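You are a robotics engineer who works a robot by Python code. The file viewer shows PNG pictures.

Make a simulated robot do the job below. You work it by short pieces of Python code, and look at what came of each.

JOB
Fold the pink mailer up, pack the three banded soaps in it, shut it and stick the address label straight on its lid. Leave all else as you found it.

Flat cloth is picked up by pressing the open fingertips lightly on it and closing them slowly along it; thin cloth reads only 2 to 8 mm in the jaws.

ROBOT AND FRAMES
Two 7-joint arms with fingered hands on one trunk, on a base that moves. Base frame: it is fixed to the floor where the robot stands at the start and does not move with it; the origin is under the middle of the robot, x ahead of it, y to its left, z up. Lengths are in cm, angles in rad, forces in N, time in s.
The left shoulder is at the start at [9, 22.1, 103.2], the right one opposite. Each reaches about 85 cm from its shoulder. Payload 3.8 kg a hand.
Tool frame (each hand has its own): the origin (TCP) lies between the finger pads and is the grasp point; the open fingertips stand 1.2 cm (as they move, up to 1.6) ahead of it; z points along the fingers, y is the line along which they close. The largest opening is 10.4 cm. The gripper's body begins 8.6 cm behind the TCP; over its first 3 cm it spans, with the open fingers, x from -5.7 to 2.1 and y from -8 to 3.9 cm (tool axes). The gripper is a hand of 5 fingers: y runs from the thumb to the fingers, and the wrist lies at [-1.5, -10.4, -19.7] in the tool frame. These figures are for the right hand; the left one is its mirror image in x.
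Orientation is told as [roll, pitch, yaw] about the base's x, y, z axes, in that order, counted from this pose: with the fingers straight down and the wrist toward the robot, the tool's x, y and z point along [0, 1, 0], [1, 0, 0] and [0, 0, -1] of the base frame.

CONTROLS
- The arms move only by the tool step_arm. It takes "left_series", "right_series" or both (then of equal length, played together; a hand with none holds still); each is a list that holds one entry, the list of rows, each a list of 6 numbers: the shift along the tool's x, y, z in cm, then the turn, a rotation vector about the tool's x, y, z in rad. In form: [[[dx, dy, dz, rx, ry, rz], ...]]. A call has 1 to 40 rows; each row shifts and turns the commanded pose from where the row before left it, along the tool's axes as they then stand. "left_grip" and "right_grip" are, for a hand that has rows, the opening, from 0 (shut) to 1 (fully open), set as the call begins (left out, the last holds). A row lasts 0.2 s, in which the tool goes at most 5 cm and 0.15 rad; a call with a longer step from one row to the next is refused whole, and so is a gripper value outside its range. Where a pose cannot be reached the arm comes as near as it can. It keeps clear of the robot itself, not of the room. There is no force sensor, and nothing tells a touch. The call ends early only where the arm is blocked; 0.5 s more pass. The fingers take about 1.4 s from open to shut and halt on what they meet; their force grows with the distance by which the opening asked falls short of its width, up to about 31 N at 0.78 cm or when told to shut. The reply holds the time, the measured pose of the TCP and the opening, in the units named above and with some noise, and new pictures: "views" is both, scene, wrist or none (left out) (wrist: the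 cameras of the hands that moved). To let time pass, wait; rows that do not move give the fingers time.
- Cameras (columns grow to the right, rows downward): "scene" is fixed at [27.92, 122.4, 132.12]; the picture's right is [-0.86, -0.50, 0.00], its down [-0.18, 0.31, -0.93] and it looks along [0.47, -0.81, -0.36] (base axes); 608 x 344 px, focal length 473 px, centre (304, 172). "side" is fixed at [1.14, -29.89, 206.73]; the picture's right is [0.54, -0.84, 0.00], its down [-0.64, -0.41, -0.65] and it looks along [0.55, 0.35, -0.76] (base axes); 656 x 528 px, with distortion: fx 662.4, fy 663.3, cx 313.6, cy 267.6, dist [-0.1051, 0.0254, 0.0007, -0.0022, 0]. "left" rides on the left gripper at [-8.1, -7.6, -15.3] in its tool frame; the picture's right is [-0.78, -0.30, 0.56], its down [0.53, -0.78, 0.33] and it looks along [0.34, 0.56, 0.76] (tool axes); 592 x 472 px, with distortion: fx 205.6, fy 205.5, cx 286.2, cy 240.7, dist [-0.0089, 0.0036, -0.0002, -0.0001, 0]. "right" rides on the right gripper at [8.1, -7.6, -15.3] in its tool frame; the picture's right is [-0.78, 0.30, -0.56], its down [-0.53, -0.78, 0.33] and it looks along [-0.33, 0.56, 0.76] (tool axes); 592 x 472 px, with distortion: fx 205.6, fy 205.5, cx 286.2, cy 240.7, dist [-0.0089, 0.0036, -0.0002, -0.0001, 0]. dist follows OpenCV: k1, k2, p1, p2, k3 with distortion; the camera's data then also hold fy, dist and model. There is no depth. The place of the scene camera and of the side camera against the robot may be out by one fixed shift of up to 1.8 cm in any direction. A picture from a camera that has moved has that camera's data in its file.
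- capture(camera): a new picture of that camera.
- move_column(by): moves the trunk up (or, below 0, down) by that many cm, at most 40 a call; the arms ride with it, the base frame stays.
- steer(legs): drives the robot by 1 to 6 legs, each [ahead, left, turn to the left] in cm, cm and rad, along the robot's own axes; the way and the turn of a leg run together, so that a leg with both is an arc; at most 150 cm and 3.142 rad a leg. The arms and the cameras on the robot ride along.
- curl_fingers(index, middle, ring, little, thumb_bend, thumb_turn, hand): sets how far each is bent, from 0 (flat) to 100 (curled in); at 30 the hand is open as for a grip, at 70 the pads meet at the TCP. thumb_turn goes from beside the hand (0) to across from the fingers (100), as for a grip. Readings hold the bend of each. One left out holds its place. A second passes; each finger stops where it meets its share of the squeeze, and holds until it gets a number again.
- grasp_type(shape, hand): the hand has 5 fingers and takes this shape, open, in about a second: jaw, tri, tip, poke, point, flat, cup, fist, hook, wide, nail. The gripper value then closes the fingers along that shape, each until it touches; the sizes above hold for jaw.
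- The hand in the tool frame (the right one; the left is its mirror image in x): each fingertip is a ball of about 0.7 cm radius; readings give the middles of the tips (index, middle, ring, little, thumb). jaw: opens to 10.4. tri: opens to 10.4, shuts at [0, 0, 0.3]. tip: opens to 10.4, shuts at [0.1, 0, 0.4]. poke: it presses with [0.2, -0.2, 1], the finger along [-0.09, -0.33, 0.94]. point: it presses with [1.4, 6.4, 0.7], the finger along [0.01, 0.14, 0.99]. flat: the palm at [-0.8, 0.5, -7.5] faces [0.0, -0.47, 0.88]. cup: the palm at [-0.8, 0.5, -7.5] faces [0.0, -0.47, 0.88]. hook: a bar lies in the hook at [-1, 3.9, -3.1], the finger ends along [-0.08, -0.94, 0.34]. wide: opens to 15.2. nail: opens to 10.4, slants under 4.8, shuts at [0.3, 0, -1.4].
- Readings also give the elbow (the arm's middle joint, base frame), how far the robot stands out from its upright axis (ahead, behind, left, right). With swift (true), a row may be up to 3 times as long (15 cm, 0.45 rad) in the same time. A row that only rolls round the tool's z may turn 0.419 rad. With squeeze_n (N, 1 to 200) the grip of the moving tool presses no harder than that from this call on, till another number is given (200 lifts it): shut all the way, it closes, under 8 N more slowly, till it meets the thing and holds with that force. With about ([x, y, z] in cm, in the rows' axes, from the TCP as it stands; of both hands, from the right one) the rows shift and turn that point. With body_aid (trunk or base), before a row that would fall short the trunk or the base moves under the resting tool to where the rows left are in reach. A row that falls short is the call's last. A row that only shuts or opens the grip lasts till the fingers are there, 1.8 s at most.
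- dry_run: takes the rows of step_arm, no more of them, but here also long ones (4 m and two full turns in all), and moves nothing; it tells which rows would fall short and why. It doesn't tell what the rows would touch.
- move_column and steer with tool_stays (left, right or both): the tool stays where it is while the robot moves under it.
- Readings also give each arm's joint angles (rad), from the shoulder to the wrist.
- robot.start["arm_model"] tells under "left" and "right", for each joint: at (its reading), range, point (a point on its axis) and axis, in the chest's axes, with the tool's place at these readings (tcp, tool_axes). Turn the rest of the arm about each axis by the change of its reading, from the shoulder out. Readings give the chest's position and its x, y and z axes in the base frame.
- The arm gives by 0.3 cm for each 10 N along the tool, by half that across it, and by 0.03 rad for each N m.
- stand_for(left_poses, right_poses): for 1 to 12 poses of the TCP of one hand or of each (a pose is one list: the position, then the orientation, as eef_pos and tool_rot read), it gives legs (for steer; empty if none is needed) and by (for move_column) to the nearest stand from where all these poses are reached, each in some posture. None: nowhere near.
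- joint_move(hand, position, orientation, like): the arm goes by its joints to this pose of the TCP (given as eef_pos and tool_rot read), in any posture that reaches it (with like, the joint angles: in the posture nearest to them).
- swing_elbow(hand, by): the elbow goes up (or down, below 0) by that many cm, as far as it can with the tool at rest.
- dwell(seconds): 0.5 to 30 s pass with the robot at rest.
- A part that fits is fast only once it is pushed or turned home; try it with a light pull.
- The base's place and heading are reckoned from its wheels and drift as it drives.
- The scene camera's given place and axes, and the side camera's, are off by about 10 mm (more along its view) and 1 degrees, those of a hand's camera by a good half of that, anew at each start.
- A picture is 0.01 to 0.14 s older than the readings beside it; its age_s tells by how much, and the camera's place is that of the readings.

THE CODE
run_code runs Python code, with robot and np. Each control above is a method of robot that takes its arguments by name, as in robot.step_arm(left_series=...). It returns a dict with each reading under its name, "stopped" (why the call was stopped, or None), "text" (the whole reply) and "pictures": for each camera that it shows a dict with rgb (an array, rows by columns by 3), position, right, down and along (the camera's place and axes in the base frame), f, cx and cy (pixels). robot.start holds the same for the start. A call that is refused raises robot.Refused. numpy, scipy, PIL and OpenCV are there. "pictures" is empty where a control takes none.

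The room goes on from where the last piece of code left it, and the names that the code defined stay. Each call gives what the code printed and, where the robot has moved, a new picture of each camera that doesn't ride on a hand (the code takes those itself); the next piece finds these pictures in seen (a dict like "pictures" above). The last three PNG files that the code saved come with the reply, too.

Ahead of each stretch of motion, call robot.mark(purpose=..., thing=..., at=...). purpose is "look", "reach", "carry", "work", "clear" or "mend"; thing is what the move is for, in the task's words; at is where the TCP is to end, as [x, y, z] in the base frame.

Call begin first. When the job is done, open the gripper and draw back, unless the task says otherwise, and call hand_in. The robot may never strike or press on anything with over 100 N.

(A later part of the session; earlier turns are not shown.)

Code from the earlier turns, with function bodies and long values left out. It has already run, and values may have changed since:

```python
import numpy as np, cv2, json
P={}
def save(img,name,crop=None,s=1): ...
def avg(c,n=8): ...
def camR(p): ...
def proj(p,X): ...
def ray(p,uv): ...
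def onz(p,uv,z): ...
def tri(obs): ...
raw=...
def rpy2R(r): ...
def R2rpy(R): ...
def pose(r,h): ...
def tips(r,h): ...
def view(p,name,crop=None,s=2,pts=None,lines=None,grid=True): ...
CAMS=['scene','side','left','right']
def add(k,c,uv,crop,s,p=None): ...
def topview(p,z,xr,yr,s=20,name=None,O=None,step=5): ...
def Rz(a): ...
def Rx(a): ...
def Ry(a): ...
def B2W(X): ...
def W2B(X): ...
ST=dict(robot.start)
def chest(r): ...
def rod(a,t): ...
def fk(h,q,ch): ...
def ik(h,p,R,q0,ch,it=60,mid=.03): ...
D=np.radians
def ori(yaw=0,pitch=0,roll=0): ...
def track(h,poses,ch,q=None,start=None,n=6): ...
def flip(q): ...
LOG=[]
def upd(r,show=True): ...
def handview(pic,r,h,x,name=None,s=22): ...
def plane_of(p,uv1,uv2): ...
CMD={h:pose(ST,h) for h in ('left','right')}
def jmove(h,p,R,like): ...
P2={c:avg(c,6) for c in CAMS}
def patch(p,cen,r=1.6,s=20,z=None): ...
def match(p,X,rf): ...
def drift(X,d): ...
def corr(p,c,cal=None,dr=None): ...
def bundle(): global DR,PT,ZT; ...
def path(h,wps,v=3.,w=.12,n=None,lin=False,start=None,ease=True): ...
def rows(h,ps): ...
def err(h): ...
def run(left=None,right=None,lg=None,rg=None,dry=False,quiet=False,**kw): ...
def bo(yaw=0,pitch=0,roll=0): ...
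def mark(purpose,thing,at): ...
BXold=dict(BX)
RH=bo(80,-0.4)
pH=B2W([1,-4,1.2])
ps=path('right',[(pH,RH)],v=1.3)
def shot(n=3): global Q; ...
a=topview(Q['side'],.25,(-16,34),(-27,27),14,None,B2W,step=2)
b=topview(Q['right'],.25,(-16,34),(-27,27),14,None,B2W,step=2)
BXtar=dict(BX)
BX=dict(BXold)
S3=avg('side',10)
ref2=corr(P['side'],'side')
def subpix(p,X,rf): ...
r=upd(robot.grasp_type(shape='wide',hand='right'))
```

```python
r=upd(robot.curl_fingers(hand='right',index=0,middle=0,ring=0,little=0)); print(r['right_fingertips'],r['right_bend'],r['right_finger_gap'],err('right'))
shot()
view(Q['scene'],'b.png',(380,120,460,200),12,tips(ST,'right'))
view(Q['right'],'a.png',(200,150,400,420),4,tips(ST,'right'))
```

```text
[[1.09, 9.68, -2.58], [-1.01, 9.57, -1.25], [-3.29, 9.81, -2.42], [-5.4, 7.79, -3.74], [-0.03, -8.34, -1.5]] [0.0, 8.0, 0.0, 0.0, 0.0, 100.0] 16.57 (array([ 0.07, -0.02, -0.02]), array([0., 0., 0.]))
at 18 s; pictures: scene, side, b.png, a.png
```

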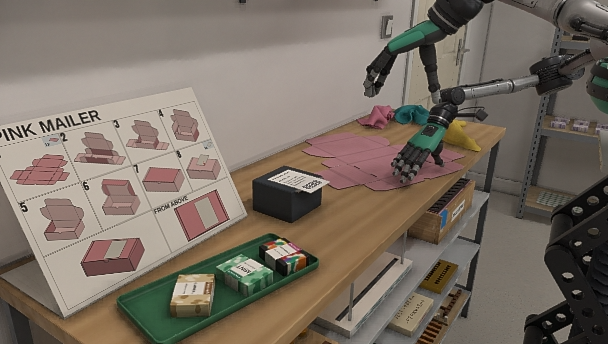

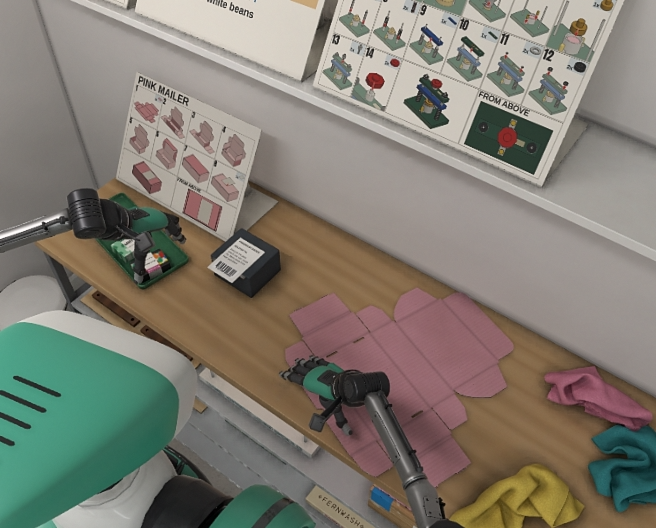

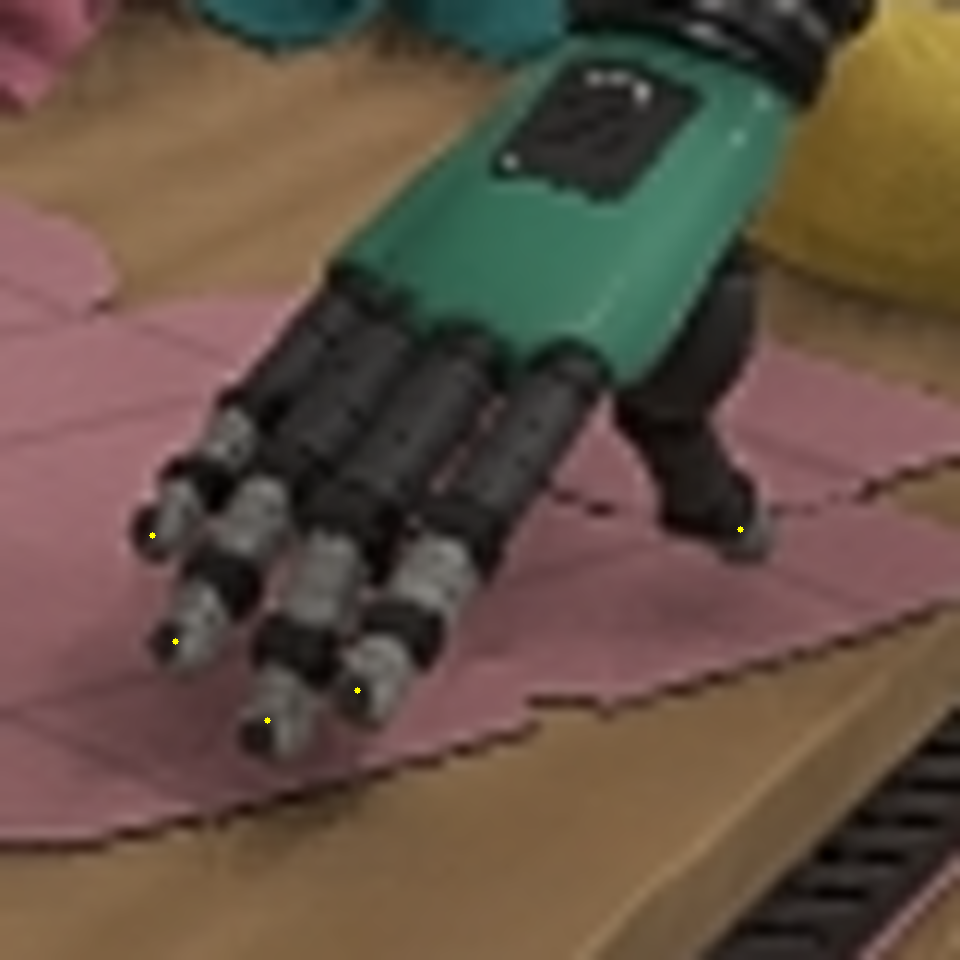

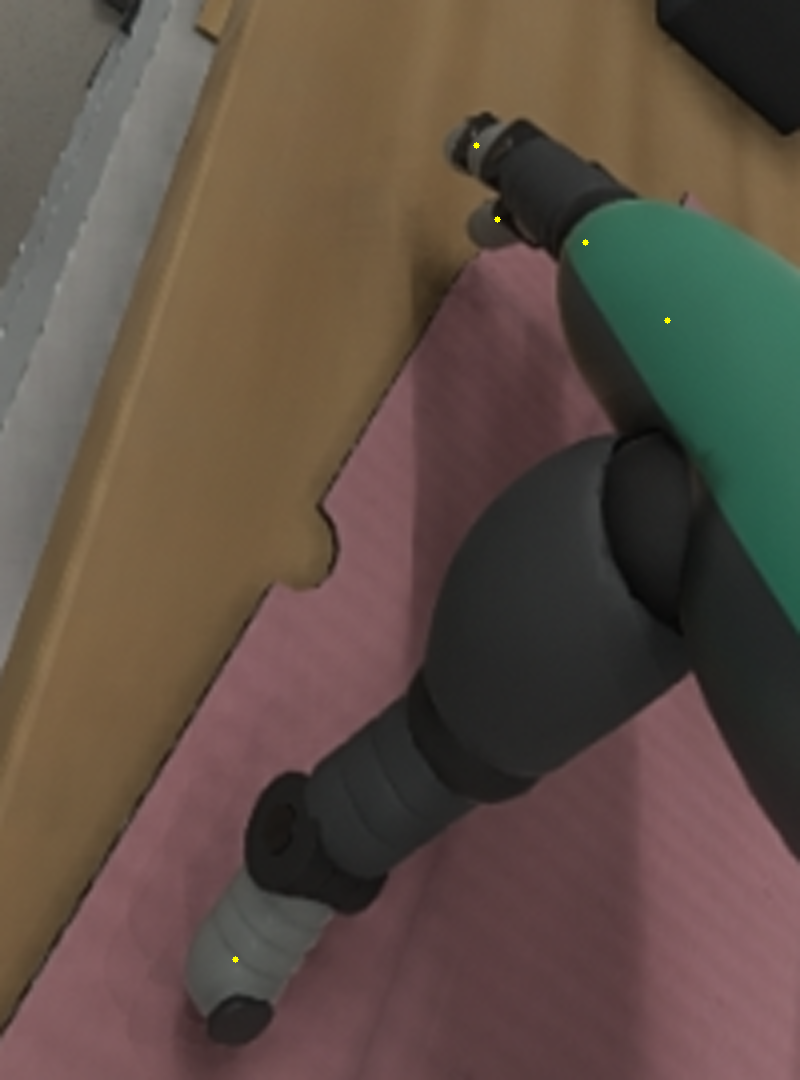

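```python
RH=bo(80,-0.8)
mark('mend','pink mailer',B2W([1,-7,-.6]))
r=run(right=path('right',[(B2W([.5,-6.5,0.9]),RH),(B2W([1,-7,-0.3]),RH)],v=2.5)); print(r['right_fingertips'])
r=run(right=path('right',[(B2W([1,-7,-0.7]),RH)],v=2.5)); print(r['right_fingertips']); print(W2B(tips(ST,'right')))
```

```text
right t 20.3 box [ 1.11 -7.04 -0.39] err [ 0.08 -0.09 -0.09] [0.12 0.06 0.32] gap 16.6 bend [0.0, 0.0, 0.0, 0.0, 0.0, 100.0]
["right joints allow a turn about the tool's z of: [3.316, -1.222]"]
[[1.09, 9.68, -2.58], [-1.03, 10.61, -2.01], [-3.29, 9.81, -2.42], [-5.4, 7.79, -3.74], [0.01, -8.4, -1.46]]
right t 20.8 box [ 1.05 -6.97 -0.57] err [0.06 0.   0.13] [-0.2   0.21  0.15] gap 16.62 bend [0.0, 0.0, 0.0, 0.0, 0.0, 100.0]
["right joints allow a turn about the tool's z of: [3.316, -1.222]"]
[[1.09, 9.68, -2.58], [-1.03, 10.61, -2.01], [-3.29, 9.81, -2.42], [-5.4, 7.79, -3.74], [0.0, -8.4, -1.59]]
[[  1.63   2.73   2.09]
 [  3.88   3.29   1.53]
 [  5.97   2.11   1.93]
 [  7.7   -0.25   3.23]
 [ -0.38 -15.26   0.94]]
at 21 s; pictures: scene, side
```

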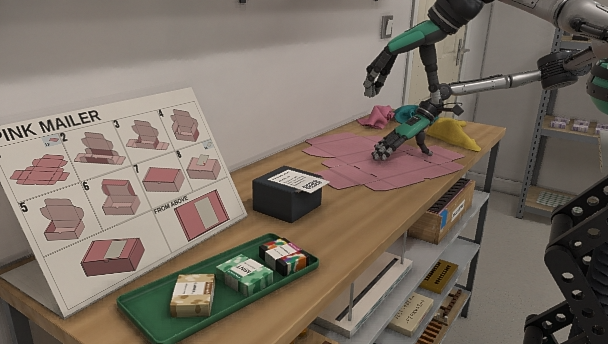

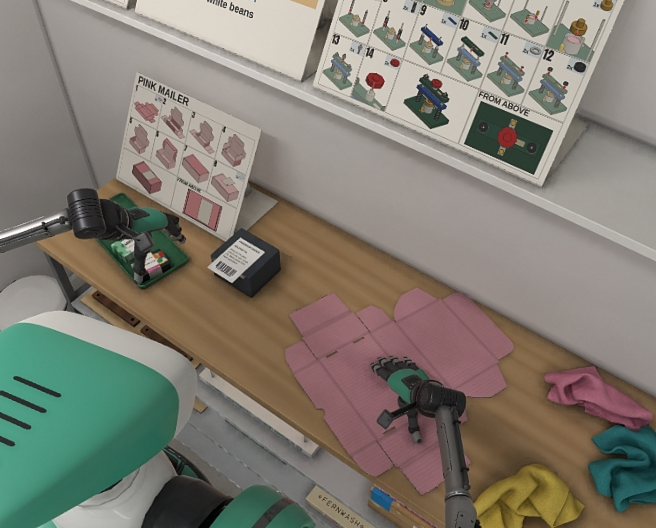

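```python
HOLDp=np.array([1,-7,-1.12]); HOLDa=(80,1.9)
r=run(right=path('right',[(B2W(HOLDp),bo(*HOLDa))])); print(W2B(tips(ST,'right')))
def setbx(s): 
    global BX
    BX={'c':BXold['c']+(BXtar['c']-BXold['c'])*s,'th':BXold['th']+(BXtar['th']-BXold['th'])*s}
mark('carry','pink mailer',BXtar['c']+Rz(BXtar['th'])@HOLDp)
setbx(.33)
r=run(right=path('right',[(B2W(HOLDp),bo(*HOLDa))],v=1.3)); print(W2B(tips(ST,'right')))
shot()
a=topview(Q['side'],.25,(-16,34),(-27,27),14,None,B2W,step=2)
b=topview(Q['left'],.25,(-16,34),(-27,27),14,None,B2W,step=2)
save(np.hstack([a,b]),'a.png')
```

```text
right t 21.5 box [ 1.01 -7.02 -0.84] err [ 0.   -0.03  0.28] [-0.06 -0.1   0.32] gap 16.62 bend [0.0, 0.0, 0.0, 0.0, 0.0, 100.0]
["right joints allow a turn about the tool's z of: [3.142, -1.222]"]
[[  1.57   2.78   1.41]
 [  3.82   3.38   0.88]
 [  5.91   2.17   1.26]
 [  7.66  -0.13   2.65]
 [ -0.39 -15.25   1.02]]
right t 23.0 box [ 1.01 -7.15 -0.98] err [-0.04 -0.14  0.14] [-0.4   0.09  0.13] gap 16.62 bend [0.0, 0.0, 0.0, 0.0, 0.0, 100.0]
["right joints allow a turn about the tool's z of: [3.665, -1.571]"]
[[  1.61   2.67   1.2 ]
 [  3.9    3.55   0.96]
 [  5.94   2.04   1.05]
 [  7.68  -0.26   2.45]
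 [ -0.21 -15.36   0.94]]
at 23 s; pictures: scene, side, a.png
```

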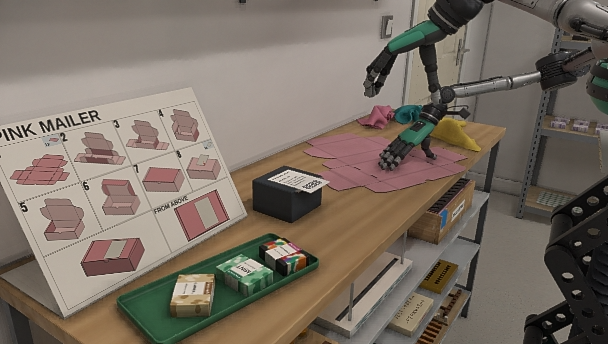

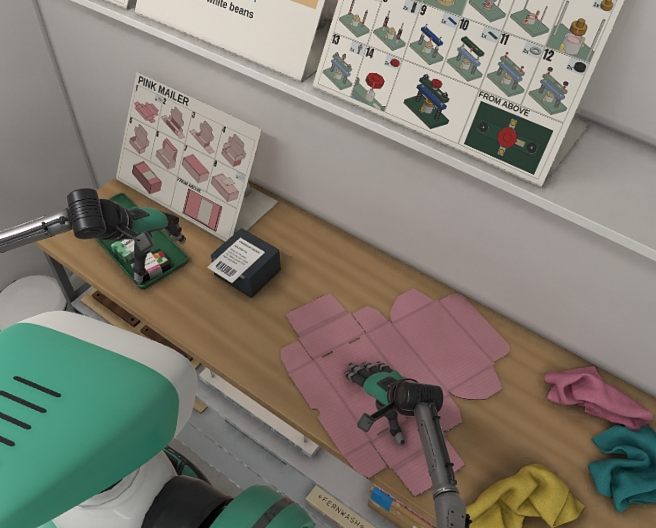

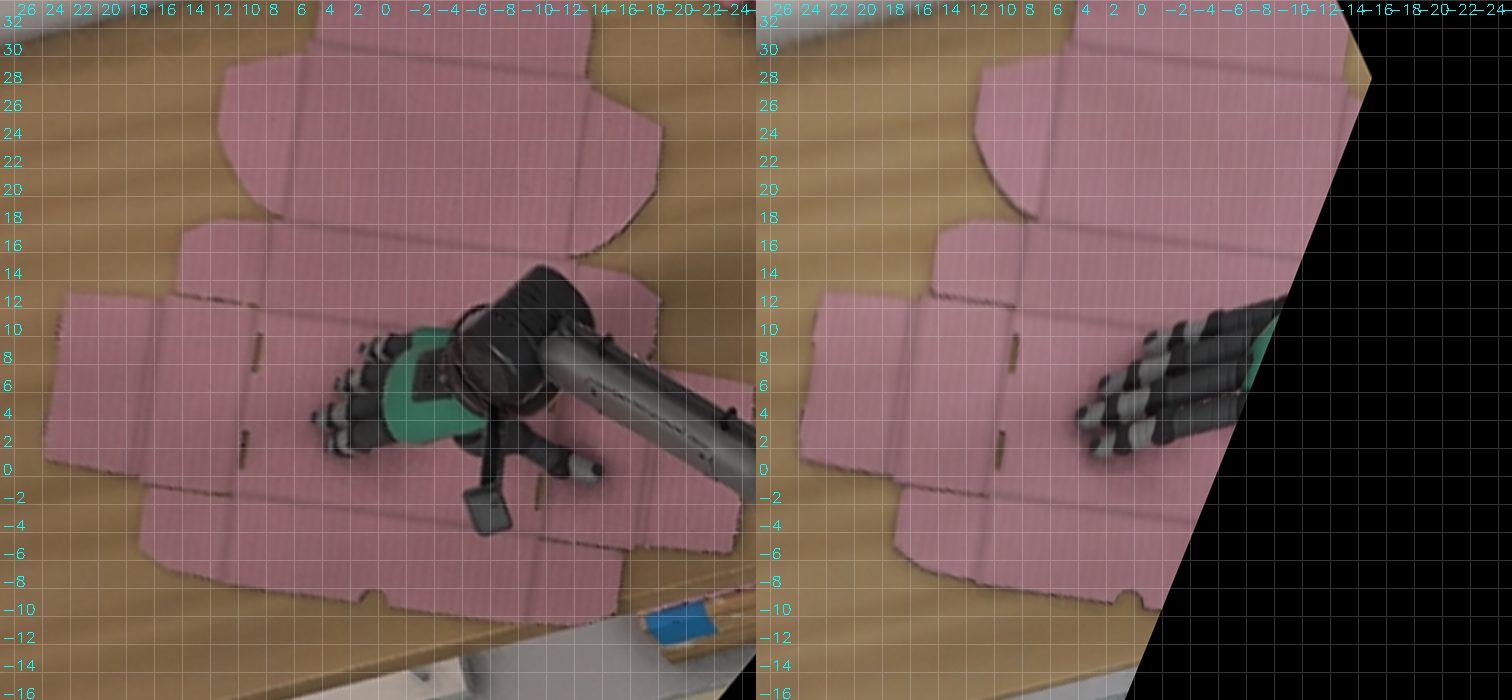

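```python
BX=dict(BXold)
KB={k:W2B(PT[k]) for k in raw}
BXref=dict(BXold); REF=corr(P['side'],'side'); REFR=corr(P['right'],'right')
def bpatch(p,bx,cen,r,s=20):
    g=np.arange(-r,r+1e-6,1/s); Y,X=np.meshgrid(g,g); W=np.stack([X.ravel()+cen[0],Y.ravel()+cen[1],np.full(X.size,cen[2])],1)@Rz(bx['th']).T+bx['c']
    if np.min((W-p['position'])@p['along'])<1: return None
    uv=proj(p,W).reshape(*X.shape,2).astype(np.float32)-.5
    if uv.min()<2 or uv[...,0].max()>p['rgb'].shape[1]-3 or uv[...,1].max()>p['rgb'].shape[0]-3: return None
    im=cv2.remap(p['rgb'].astype(np.float32),uv[...,0],uv[...,1],cv2.INTER_CUBIC)
    return cv2.GaussianBlur(im[...,2]/(im[...,0]+1)*100+im[...,0]/im[...,0].mean()*20,(0,0),2)
def fitbox(p,keys,R=1.5,thr=.9,bx=None):
    bx=BX if bx is None else bx; A=[];B=[];used=''
    for k in keys:
        t=bpatch(REFR if k in 'CM' else REF,BXref,KB[k],1.8); im=bpatch(p,bx,KB[k],1.8+R)
        if im is None: continue
        m=cv2.matchTemplate(im,t,cv2.TM_CCOEFF_NORMED); _,mx,_,loc=cv2.minMaxLoc(m)
        if mx>thr: A.append(KB[k][:2]); B.append(KB[k][:2]+np.array(loc[::-1])/20-R); used+=k
    if len(A)<2: print('too few',used); return None
    A=np.array(A);B=np.array(B); a=A-A.mean(0); b=B-B.mean(0); th=np.arctan2((a[:,0]*b[:,1]-a[:,1]*b[:,0]).sum(),(a*b).sum())
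    t=B.mean(0)-Rz(th)[:2,:2]@A.mean(0); e=np.abs(A@Rz(th)[:2,:2].T+t-B).max()
    o={'c':bx['c']+Rz(bx['th'])@[t[0],t[1],0],'th':bx['th']+th}; print(used,o['c'],round(np.degrees(o['th']),2),'maxerr',round(e,2)); return o
for c in ('side','left','right'): o=fitbox(Q[c],'ABCDEFGHIJKLMN',2,.93)
BX=fitbox(Q['side'],'ABEFGIJKL',2,.93)
for c in ('side','left','right'): o=fitbox(Q[c],'ABCDEFGHIJKLMN',.6,.93)
```

```text
ABEFHIJKLN [65.66 -0.18 85.96] -26.43 maxerr 0.07
ABEFKL [65.55 -0.17 85.96] -26.8 maxerr 0.07
ABEFKL [65.42 -0.28 85.96] -26.48 maxerr 0.15
ABEFIJKL [65.67 -0.19 85.96] -26.4 maxerr 0.06
ABEFHIJKLN [65.65 -0.18 85.96] -26.5 maxerr 0.05
ABEFKL [65.57 -0.16 85.96] -26.8 maxerr 0.07
ABEFKL [65.43 -0.28 85.96] -26.46 maxerr 0.15
at 23 s; pictures: none, as the robot has not moved
```

```python
BX={'c':np.array([65.6,-0.2,BXold['c'][2]]),'th':D(-26.5)}
def tipto(tip,X,R): return (np.array(X,float)-R@np.array(tip,float),R)
ch=chest(ST)
LT=[0.05,-5.97,0.21]
pL,RL=tipto(LT,B2W([8.5,19.5,7]),ori(-35,-40))
qL=ik('left',pL,RL,[1.2,.5,-1.2,1.0,-.5,1.0,-0.8],ch,it=100); print(pL,qL[:4])
q0=np.array(ST['left_joint angles'])
for s in np.linspace(0,1,9):
    p,R,pts,_=fk('left',q0+(qL[0]-q0)*s,ch); print(p,pts[5],pts[3])
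bx0=dict(BX); seq=[tipto(LT,B2W([6.9,19.5,.8]),RL)]
BX=BXtar; seq+=[tipto(LT,B2W([6.9,19.5,.8]),RL),tipto(LT,B2W([-14,9,6]),bo(-45,-40)),tipto(LT,B2W([-10.5,9,-3.3]),bo(-45,-45)),tipto(LT,B2W([-5,9,4.3]),bo(-20,-15)),(B2W([-6.6,0,3.5]),bo(0)),(B2W([-6.6,0,13.5]),bo(0)),(B2W([2,5,1.5]),bo(-80))]
for o in track('left',seq,ch,qL[0]): print(o[0],'%.2f %.2f m%.2f'%o[1:4],o[4][5],o[4][3])
BX=bx0
```

```text
[85.51 10.87 96.96] (array([ 1.2 ,  0.22, -1.48,  0.69,  0.28,  0.15,  1.  ]), np.float64(4.322062729257126e-14), np.float64(6.818107176921561e-16), np.float64(0.6257034957430677))
[ 52.7   39.22 115.33] [ 42.25  40.69 135.06] [ 17.52  61.26 128.03]
[ 61.15  37.91 115.6 ] [ 48.17  40.79 133.59] [ 22.27  60.24 127.66]
[ 68.79  36.13 115.08] [ 53.75  40.12 131.14] [ 26.75  58.47 126.79]
[ 75.37  33.75 113.71] [ 58.75  38.73 127.83] [ 30.8   55.98 125.48]
[ 80.64  30.63 111.54] [ 62.97  36.68 123.83] [ 34.28  52.85 123.81]
[ 84.43  26.7  108.64] [ 66.22  34.06 119.34] [ 37.06  49.16 121.89]
[ 86.57  22.   105.14] [ 68.4   30.98 114.61] [ 39.07  45.01 119.85]
[ 86.95  16.64 101.19] [ 69.47  27.57 109.87] [ 40.25  40.52 117.81]
[85.51 10.87 96.96] [ 69.43  23.96 105.36] [ 40.58  35.8  115.93]
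[ 1.06  0.13 -1.32  0.5   0.18  0.27  0.91] 0.00 0.00 m0.46 [68.   24.67 99.16] [ 39.23  33.21 112.7 ]
[ 0.42  0.91 -0.86  1.64  0.17  0.06  0.73] 0.00 0.00 m0.87 [50.42 38.96 99.16] [ 22.96  53.8  109.65]
[-0.33  1.08 -0.47  2.36  0.02 -0.07  0.61] 0.00 0.00 m0.15 [ 31.8   33.06 104.36] [ 10.86  57.23 112.2 ]
[-0.18  0.86 -0.64  1.96 -0.03  0.22  0.52] 0.00 0.00 m0.55 [34.63 33.54 93.6 ] [ 11.62  53.09 106.73]
[ 0.26  0.7  -0.75  2.14  0.2  -0.97  0.61] 0.00 0.00 m0.37 [ 42.16  24.26 108.36] [ 21.17  49.36 104.61]
[ 0.21  0.32 -0.9   2.11 -0.15 -1.55  0.86] 0.00 0.00 m0.40 [ 37.54  12.5  109.19] [20.61 39.04 99.51]
[ 0.33  0.19 -0.82  2.26 -0.1  -1.85  0.73] 0.00 0.00 m0.16 [ 37.54  12.5  119.19] [24.   35.52 99.91]
[ 0.68  0.52 -0.87  1.55  1.27 -1.18 -0.85] 0.00 0.00 m0.83 [ 57.34  24.95 107.19] [ 31.09  44.82 107.2 ]
at 23 s; pictures: none, as the robot has not moved
```

```python
CMD['left']=pose(ST,'left')
RT=[0,-8.4,-1.47]
RLrel=Rz(-BX['th'])@ori(-25,-33)
def Lp(X,bx=None,yaw=0):
    bx=BX if bx is None else bx
    return tipto(LT,np.array(X,float)@Rz(bx['th']).T+bx['c'],ori(-25+yaw,-33))
def Rp(X,bx=None):
    bx=BX if bx is None else bx
    return tipto(RT,np.array(X,float)@Rz(bx['th']).T+bx['c'],ori(np.degrees(bx['th'])+80,-6))
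la=path('left',[Lp([5,21,12]),Lp([8.2,19.5,4]),Lp([8.2,19.5,1.5])],v=3.5)
ra=path('right',[Rp([0,-15.4,2.2]),Rp([7.5,-18.4,2.5]),Rp([8,-18.5,1.5])],n=len(la))
def bxi(s,a,b): return {'c':a['c']+(b['c']-a['c'])*s,'th':a['th']+(b['th']-a['th'])*s}
lb=[Lp([6.9,19.5,.7],bxi(s,BX,BXtar)) for s in np.linspace(0,1,16)]
rb=[Rp([7.3,-17.7,.7],bxi(s,BX,BXtar)) for s in np.linspace(0,1,16)]
print(len(la)); t=run(left=la+lb,right=ra+rb,dry=True)
for o in track('left',[la[-1],lb[-1]],ch): print(o[0],'%.2f %.2f m%.2f'%o[1:4],o[4][5],o[4][3])
```

```text
17
every row is in reach
left fingertips at the last pose, as now bent (base frame): [[71.6, 23.8, 92.9], [72.5, 25.2, 92.8], [73.0, 26.8, 93.2], [72.5, 28.7, 94.7], [62.9, 28.5, 86.6]]
right fingertips at the last pose, as now bent (base frame): [[63.7, 8.9, 89.6], [66.1, 9.6, 89.6], [68.0, 7.9, 89.5], [69.5, 5.3, 90.7], [60.4, -8.7, 86.8]]
[ 1.14  0.04 -1.4   0.42  0.17  0.03  1.05] 0.00 0.00 m0.39 [ 69.01  21.08 101.74] [ 40.08  30.42 114.39]
[ 0.47  0.89 -0.9   1.71 -0.07 -0.25  1.04] 0.00 0.00 m0.80 [ 50.26  35.94 100.94] [ 23.8   53.47 109.7 ]
at 23 s; pictures: scene, side
```

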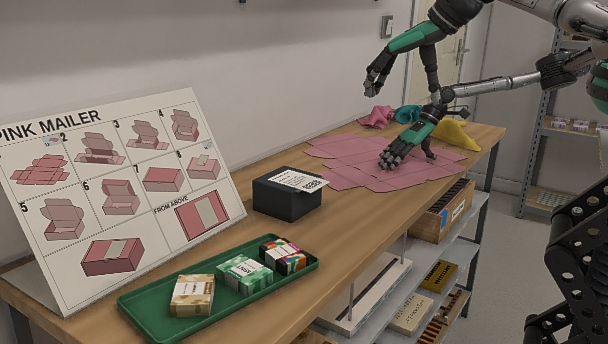

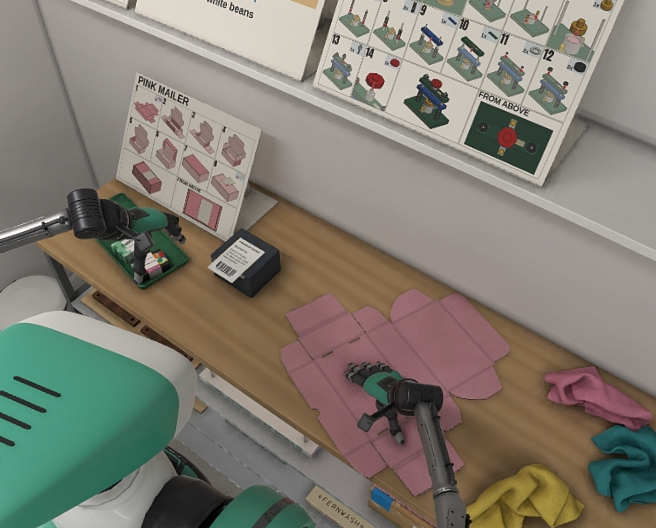

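```python
mark('mend','pink mailer',la[-1][0])
r=run(left=la,right=ra)
for h in ('left','right'): print(W2B(tips(ST,h))[4])
r=run(left=path('left',[Lp([8.0,19.5,.8])]),right=path('right',[Rp([7.9,-18.4,.7])]))
for h in ('left','right'): print(W2B(tips(ST,h))[4],ST[h+'_joint angles'])
shot()
view(Q['left'],'a.png',None,2,tips(ST,'left'))
view(Q['right'],'b.png',None,2,tips(ST,'right'))
```

```text
left t 27.0 box [12.94 19.57  4.61] err [-0.14  0.06 -0.32] [0.05 0.1  0.25] gap 10.38 bend [30.0, 30.0, 30.0, 30.0, 30.0, 97.0]
right t 27.0 box [  9.57 -10.2    0.97] err [ 0.04 -0.11  0.05] [0.13 0.05 0.26] gap 16.6 bend [0.0, 0.0, 0.0, 0.0, 0.0, 100.0]
["left joints allow a turn about the tool's z of: [0.0, 0.0]", "right joints allow a turn about the tool's z of: [2.967, -0.698]"]
[ 8.04 19.47  1.19]
[  8.04 -18.61   1.58]
left t 28.1 box [12.88 19.49  4.26] err [-0.05 -0.07  0.03] [0.21 0.34 0.28] gap 10.29 bend [30.0, 30.0, 30.0, 30.0, 31.0, 97.0]
right t 28.1 box [ 9.35 -9.97  0.09] err [-0.    0.06 -0.03] [0.08 0.08 0.26] gap 16.6 bend [0.0, 0.0, 0.0, 0.0, 0.0, 100.0]
["left joints allow a turn about the tool's z of: [0.0, 0.0]", "right joints allow a turn about the tool's z of: [0.349, -0.698]"]
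[ 8.19 19.32  0.96] [1.124, 0.042, -1.408, 0.421, 0.368, 0.037, 0.862]
[  7.83 -18.37   0.7 ] [0.84, 0.731, -0.955, 1.112, 1.672, -0.85, -0.969]
at 28 s; pictures: scene, side, a.png, b.png
```

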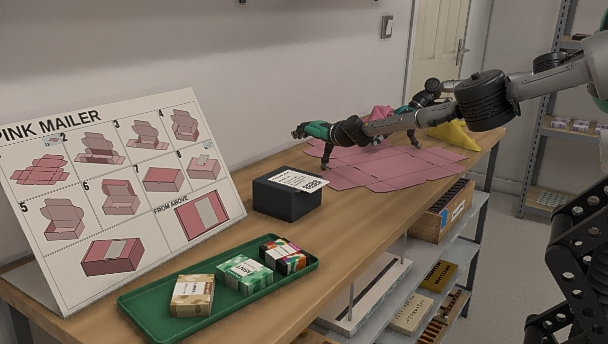

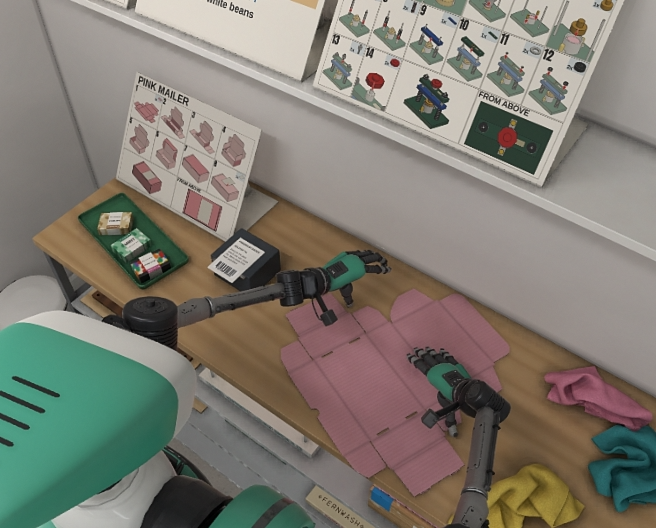

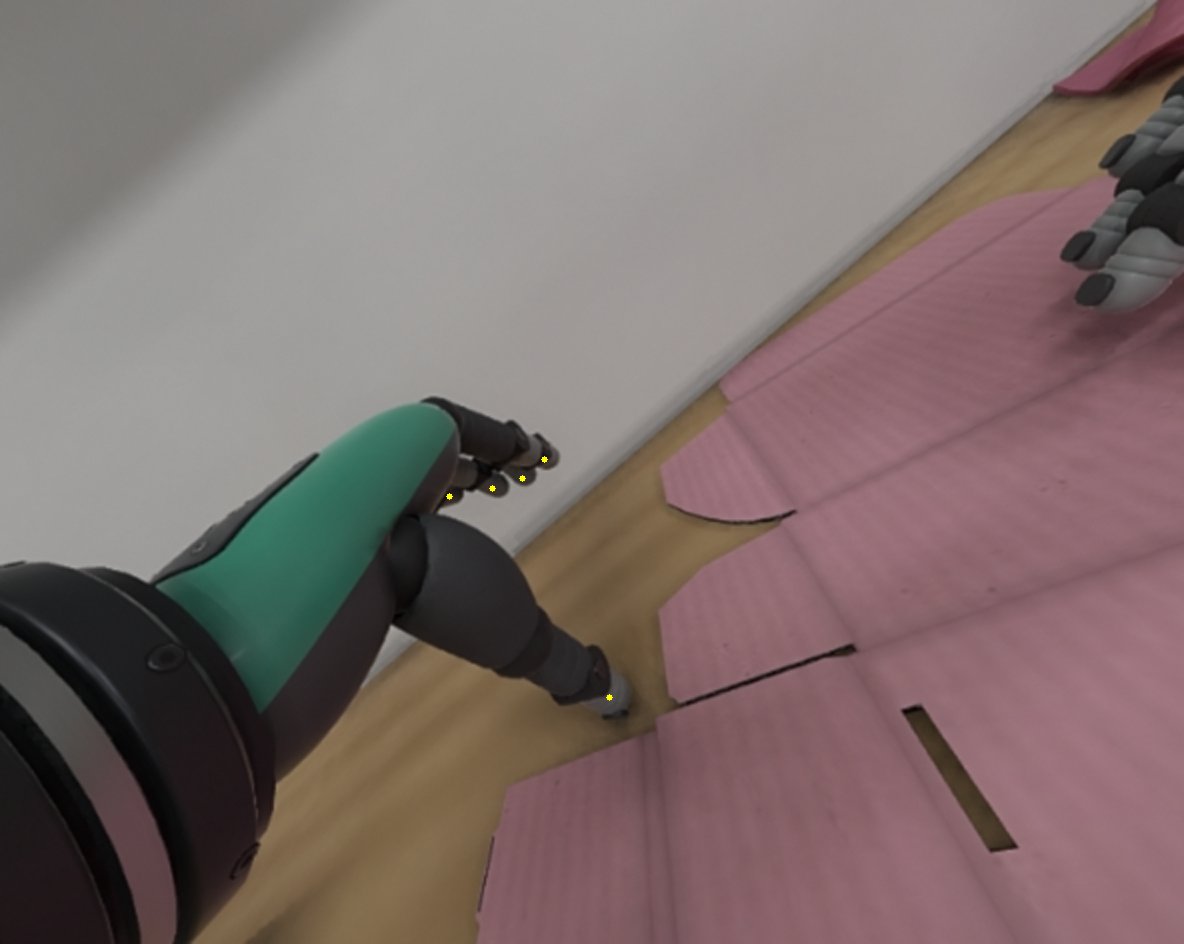

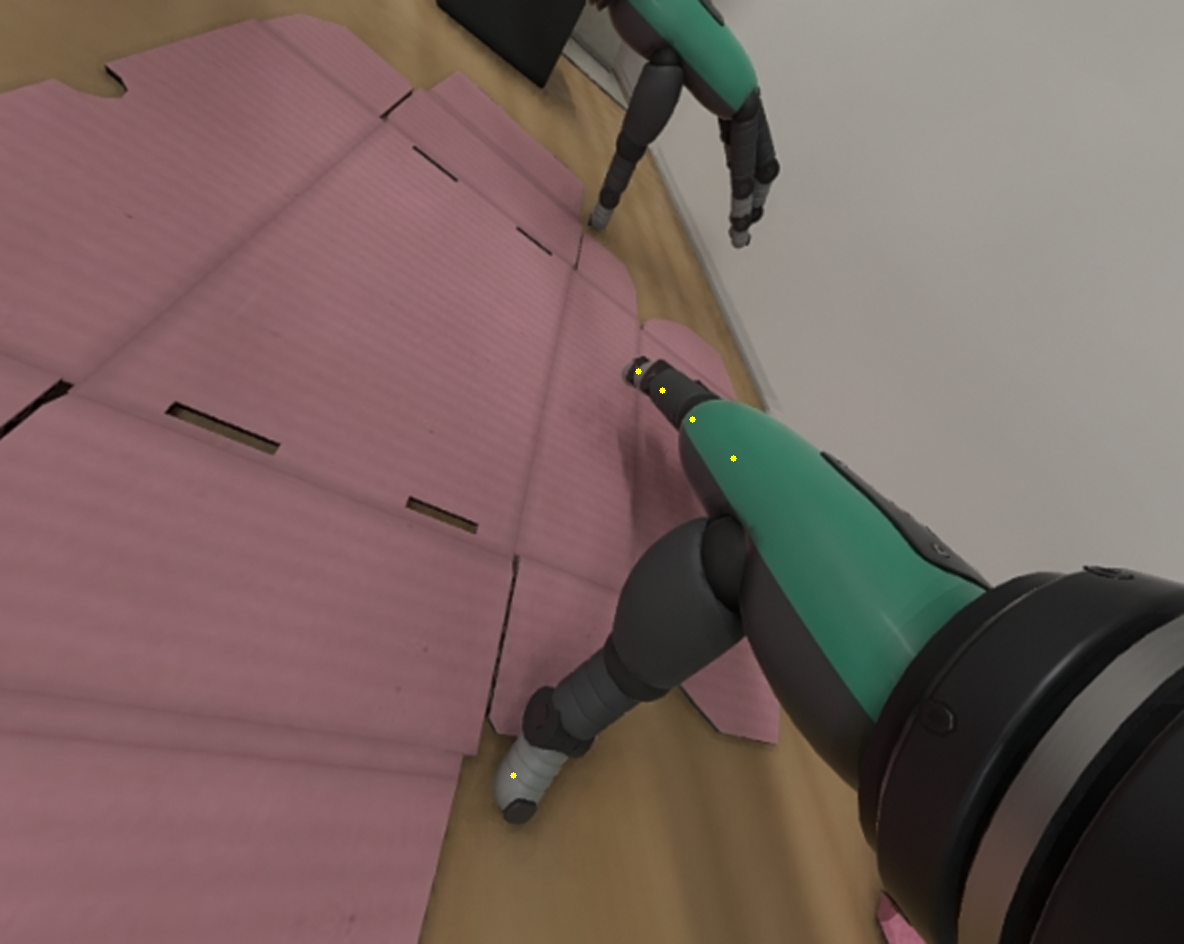

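```python
bx0=dict(BX)
lb=[Lp([7.0,19.5,.75],bxi(s,bx0,BXtar)) for s in np.linspace(0,1,16)]
rb=[Rp([7.3,-17.7,.52],bxi(s,bx0,BXtar)) for s in np.linspace(0,1,16)]
mark('carry','pink mailer',lb[-1][0])
r=run(left=lb[:8],right=rb[:8])
BX=bxi(7/15,bx0,BXtar)
for h in ('left','right'): print(W2B(tips(ST,h))[4],ST[h+'_joint angles'])
shot()
for c in ('side','left','right'): o=fitbox(Q[c],'ABCDEFGHIJKLMN',1.5,.93)
print(BX['c'],np.degrees(BX['th']))
a=topview(Q['side'],.25,(-16,34),(-27,27),18,'a.png',B2W,step=2)
```

```text
left t 30.2 box [ 1.56 22.35  4.21] err [-0.02  0.11  0.03] [-0.   -0.    0.36] gap 9.53 bend [30.0, 30.0, 30.0, 30.0, 38.0, 96.0]
right t 30.2 box [ 3.58 -5.83 -0.04] err [0.03 0.03 0.02] [-0.32  0.09  0.12] gap 16.61 bend [0.0, 0.0, 0.0, 0.0, 0.0, 100.0]
["left joints allow a turn about the tool's z of: [1.571, -2.618]", "right joints allow a turn about the tool's z of: [3.316, -0.873]"]
[ 6.95 19.49  0.87] [0.742, 0.536, -1.004, 1.292, 0.182, -0.25, 0.733]
[  7.4  -17.71   0.7 ] [0.838, 0.724, -1.03, 1.255, 1.651, -0.864, -0.96]
ABCDEIKL [60.46  4.5  85.96] -16.03 maxerr 0.12
too few K
DEIJK [60.56  4.52 85.96] -16.11 maxerr 0.23
[60.37  4.37 85.96] -16.352589859806724
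at 30 s; pictures: scene, side, a.png
```

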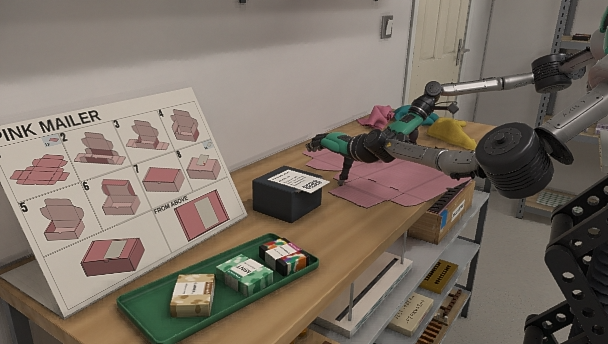

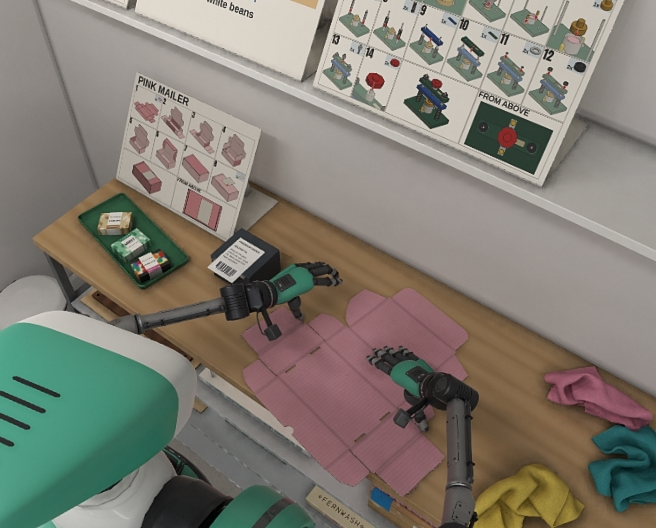

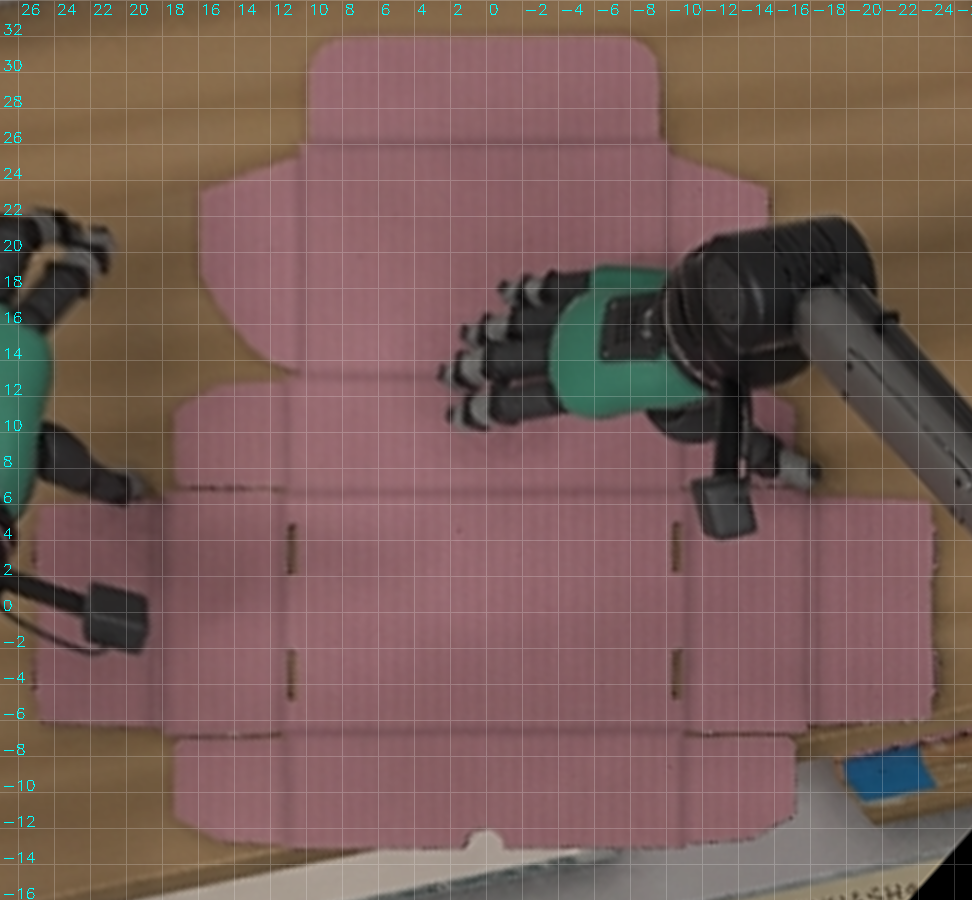

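```python
r=run(left=lb[8:],right=rb[8:])
BX=dict(BXtar)
for h in ('left','right'): print(W2B(tips(ST,h))[4],ST[h+'_joint angles'])
shot()
for c in ('side','left','right'): o=fitbox(Q[c],'ABCDEFGHIJKLMN',1.5,.93)
print(BX['c'],np.degrees(BX['th']))
a=topview(Q['side'],.25,(-16,34),(-27,27),18,'a.png',B2W,step=2)
view(Q['scene'],'b.png',(280,90,520,230),5)
```

```text
left t 34.6 box [ 0.51 23.14  4.11] err [-0.03  0.09 -0.07] [0.02 0.05 0.19] gap 9.38 bend [30.0, 30.0, 30.0, 30.0, 38.0, 97.0]
right t 34.6 box [ 3.38 -4.07  0.1 ] err [ 0.1  -0.06  0.16] [-0.12 -0.09  0.09] gap 16.61 bend [0.0, 0.0, 0.0, 0.0, 0.0, 100.0]
["left joints allow a turn about the tool's z of: [5.061, -1.92]", "right joints allow a turn about the tool's z of: [2.967, -1.396]"]
[ 7.32 19.28  0.98] [0.408, 0.867, -0.822, 1.714, 0.044, -0.251, 0.876]
[  7.47 -17.81   0.81] [0.831, 0.668, -1.068, 1.353, 1.62, -0.916, -0.993]
ABDIK [54.63  9.78 85.96] -4.83 maxerr 0.06
BK [54.75  9.78 85.96] -5.03 maxerr 0.01
BDIK [54.66  9.62 85.96] -4.66 maxerr 0.13
[54.4   9.6  85.96] -4.755549699585833
at 35 s; pictures: scene, side, a.png, b.png
```

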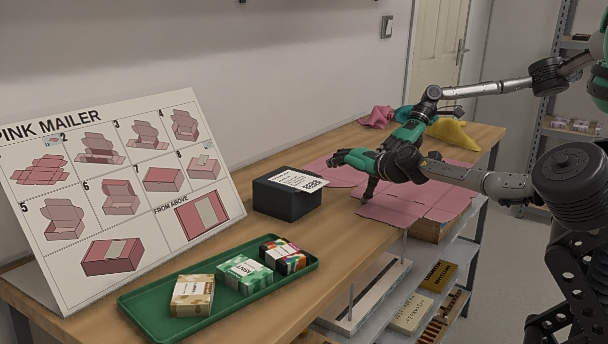

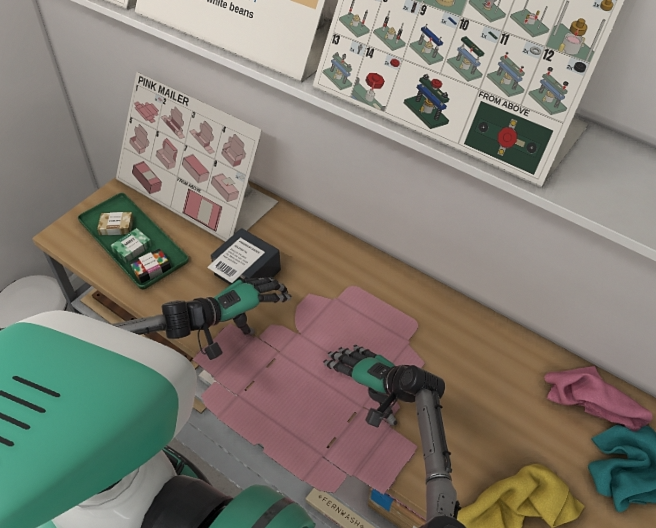

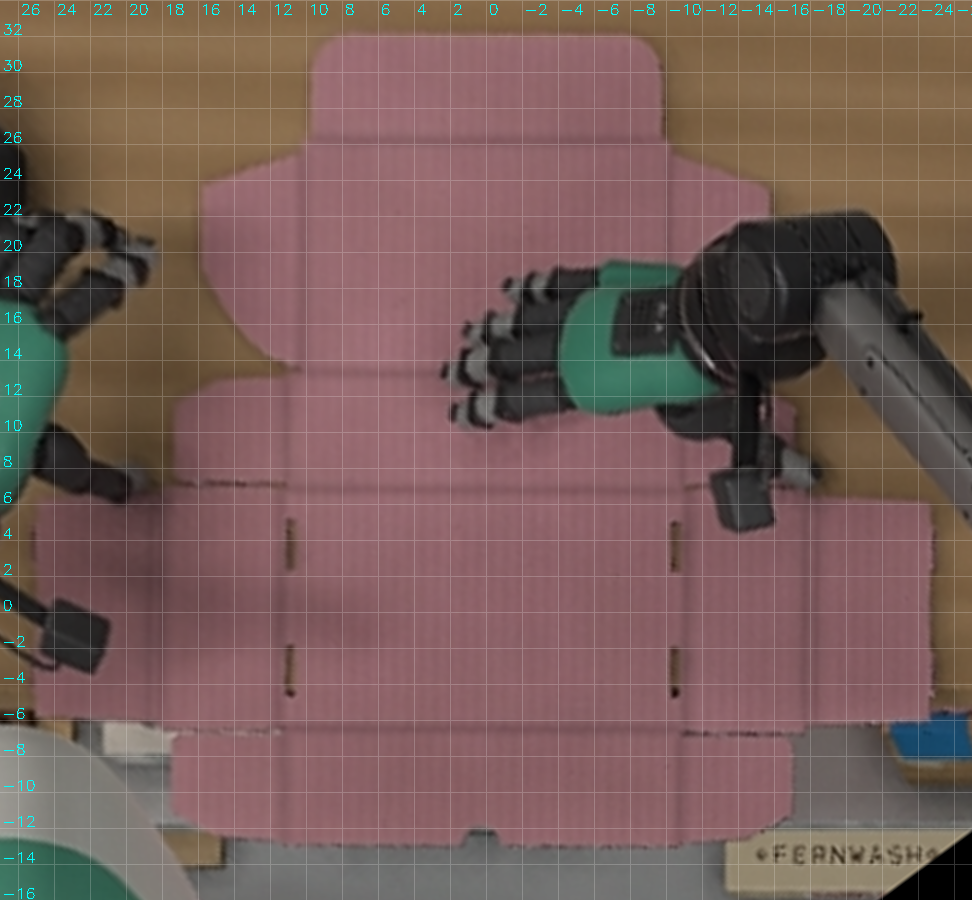

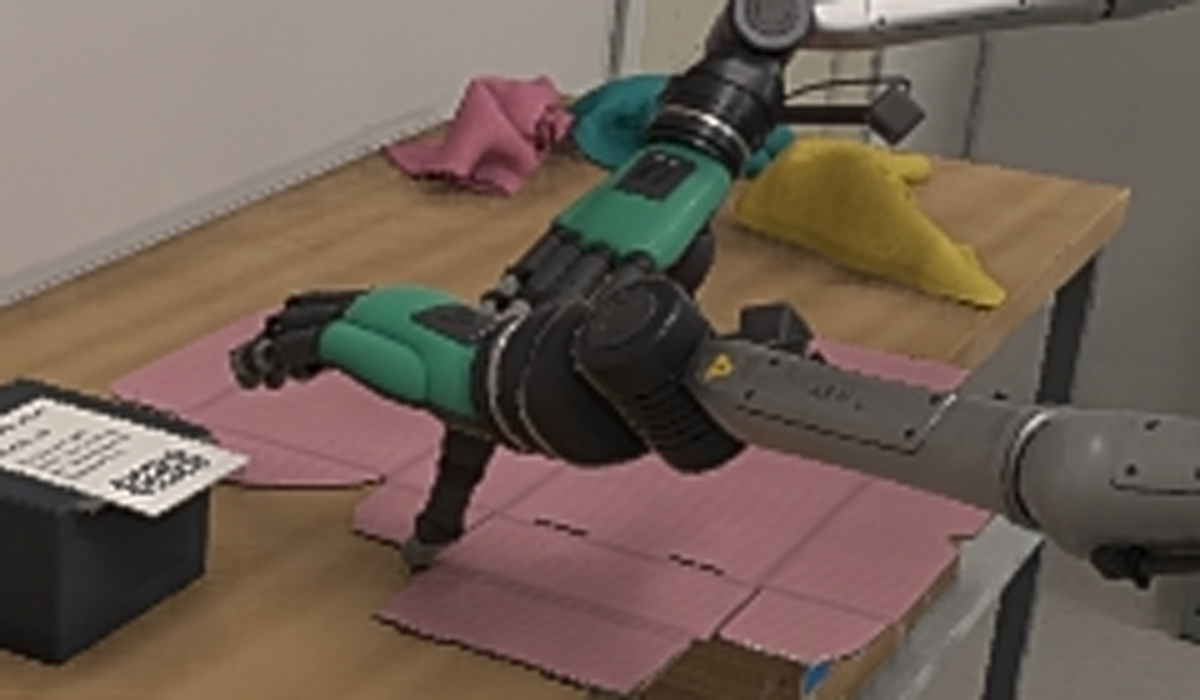

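```python
BX={'c':np.array([54.68,9.72,BXold['c'][2]]),'th':D(-4.8)}
LT7=[0,-4.4,0.5]
def LTp(X,yaw,pitch,tip=None): return tipto(LT7 if tip is None else tip,B2W(X),bo(yaw,pitch))
la=path('left',[LTp([8,19.5,4],-20,-33),LTp([-7,16,6.5],-28,-40),LTp([-16,9.5,2],-35,-48),LTp([-15.5,8,-3.6],-35,-50),LTp([-10.8,8,-4.3],-35,-50)],v=3)
ra=path('right',[Rp([7.6,-18,2.4]),(B2W([1.2,-7.2,0.6]),bo(80,1)),(B2W([1,-7,-1.25]),bo(80,1.9))],n=10)
run(left=la,right=ra,dry=True)
for o in track('left',la[4::3]+[la[-1]],chest(ST)): print(o[0],'%.2f %.2f m%.2f'%o[1:4],o[4][5],o[4][3])
print(la[-1][0]+la[-1][1]@[-8.1,-7.6,-15.3])
```

```text
every row is in reach
left fingertips at the last pose, as now bent (base frame): [[49.1, 14.1, 89.5], [50.3, 15.3, 89.5], [51.2, 16.8, 89.8], [50.9, 19.0, 90.8], [43.9, 19.2, 81.0]]
right fingertips at the last pose, as now bent (base frame): [[56.5, 12.4, 86.9], [58.9, 12.7, 86.3], [60.8, 11.3, 86.8], [62.3, 8.9, 88.2], [53.1, -5.5, 86.6]]
[-0.03  1.04 -0.49  2.1  -0.11 -0.22  0.98] 0.00 0.00 m0.41 [ 41.17  37.31 104.59] [ 15.29  56.55 111.24]
[-0.59  0.9  -0.15  2.31 -0.35 -0.05  0.94] 0.00 0.00 m0.21 [ 31.76  36.53 102.86] [  5.27  54.55 110.47]
[-0.75  0.64 -0.2   2.23 -0.44  0.24  0.7 ] 0.00 0.00 m0.28 [25.83 33.87 96.99] [ -1.12  48.94 108.43]
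[-0.54  0.53 -0.34  1.94 -0.36  0.36  0.56] 0.00 0.00 m0.57 [28.6  32.2  90.12] [  2.08  45.8  104.12]
[-0.45  0.56 -0.38  1.9  -0.27  0.33  0.52] 0.00 0.00 m0.61 [30.66 32.15 90.03] [  4.28  46.49 103.55]
[28.52 21.44 89.37]
at 37 s; pictures: scene, side
```

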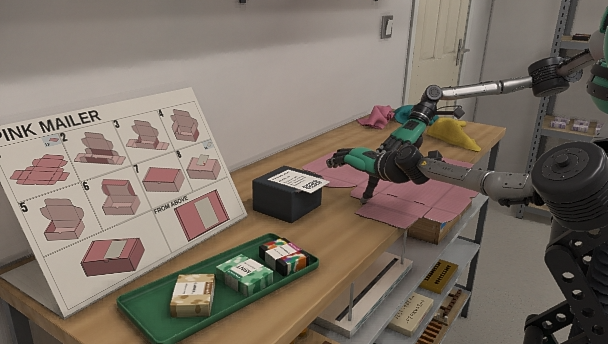

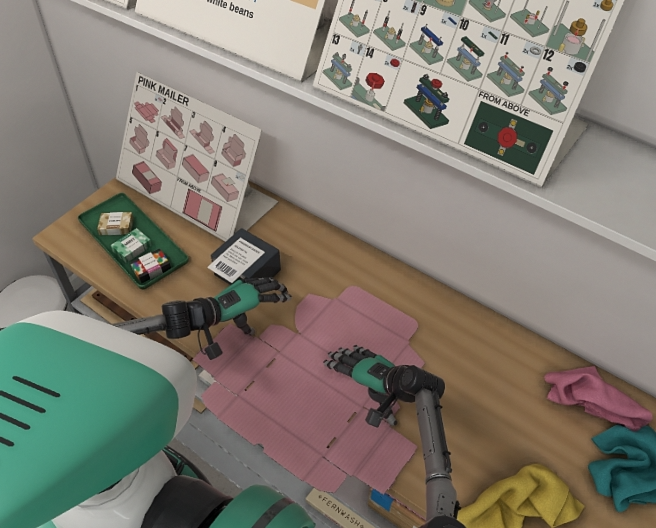

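```python
la=path('left',[LTp([8,19.5,4],-20,-30),LTp([-6,16,6.5],-30,-28),LTp([-15,9,2.5],-42,-32),LTp([-14.8,7.5,-3.0],-44,-40),LTp([-10.8,7,-4.4],-44,-50)],v=3)
print(np.array([p+R@[-8.1,-7.6,-15.3] for p,R in la])[7:])
mark('reach','front wall of the pink mailer',la[-1][0])
r=run(left=la,right=ra,lg=.7)
for h in ('left','right'): print(W2B(tips(ST,h)),ST[h+'_joint angles'])
print(ST['left_fingertips'])
shot()
view(Q['left'],'a.png',None,2,tips(ST,'left'))
view(Q['right'],'b.png',None,2,tips(ST,'left'))
```

```text
[[ 33.2   24.78 104.21]
 [ 30.37  23.88 103.22]
 [ 28.13  22.99 101.91]
 [ 27.02  22.5  100.38]
 [ 26.51  22.43  96.75]
 [ 26.15  22.59  92.92]
 [ 27.58  22.79  90.33]
 [ 29.08  22.92  89.27]]
left t 40.4 box [-9.15  5.29 -0.75] err [-0.11  0.   -0.05] [ 0.24 -0.04 -0.2 ] gap 7.59 bend [42.0, 42.0, 42.0, 43.0, 40.0, 99.0]
right t 40.4 box [ 1.11 -6.85 -0.92] err [0.12 0.14 0.33] [ 0.4  -0.52 -0.36] gap 16.62 bend [0.0, 0.0, 0.0, 0.0, 0.0, 100.0]
["left joints allow a turn about the tool's z of: [3.665, -1.222]", "right joints allow a turn about the tool's z of: [2.443, -2.618]"]
[[ -7.27   2.65   2.27]
 [ -6.09   3.82   2.39]
 [ -5.24   5.19   2.66]
 [ -4.85   7.05   3.42]
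 [-10.99   7.12  -4.42]] [-0.398, 0.555, -0.368, 1.861, -0.653, 0.449, 0.895]
[[  1.77   2.93   1.41]
 [  4.     3.45   0.86]
 [  6.1    2.26   1.28]
 [  7.81  -0.07   2.67]
 [ -0.35 -15.1    0.89]] [0.822, 0.747, -1.21, 1.669, 1.326, -0.874, -0.592]
[[-0.57, 4.37, 0.49], [1.09, 4.48, 0.44], [2.67, 4.46, 0.0], [4.27, 4.38, -1.26], [0.02, -4.47, 0.39]]
at 40 s; pictures: scene, side, a.png, b.png
```

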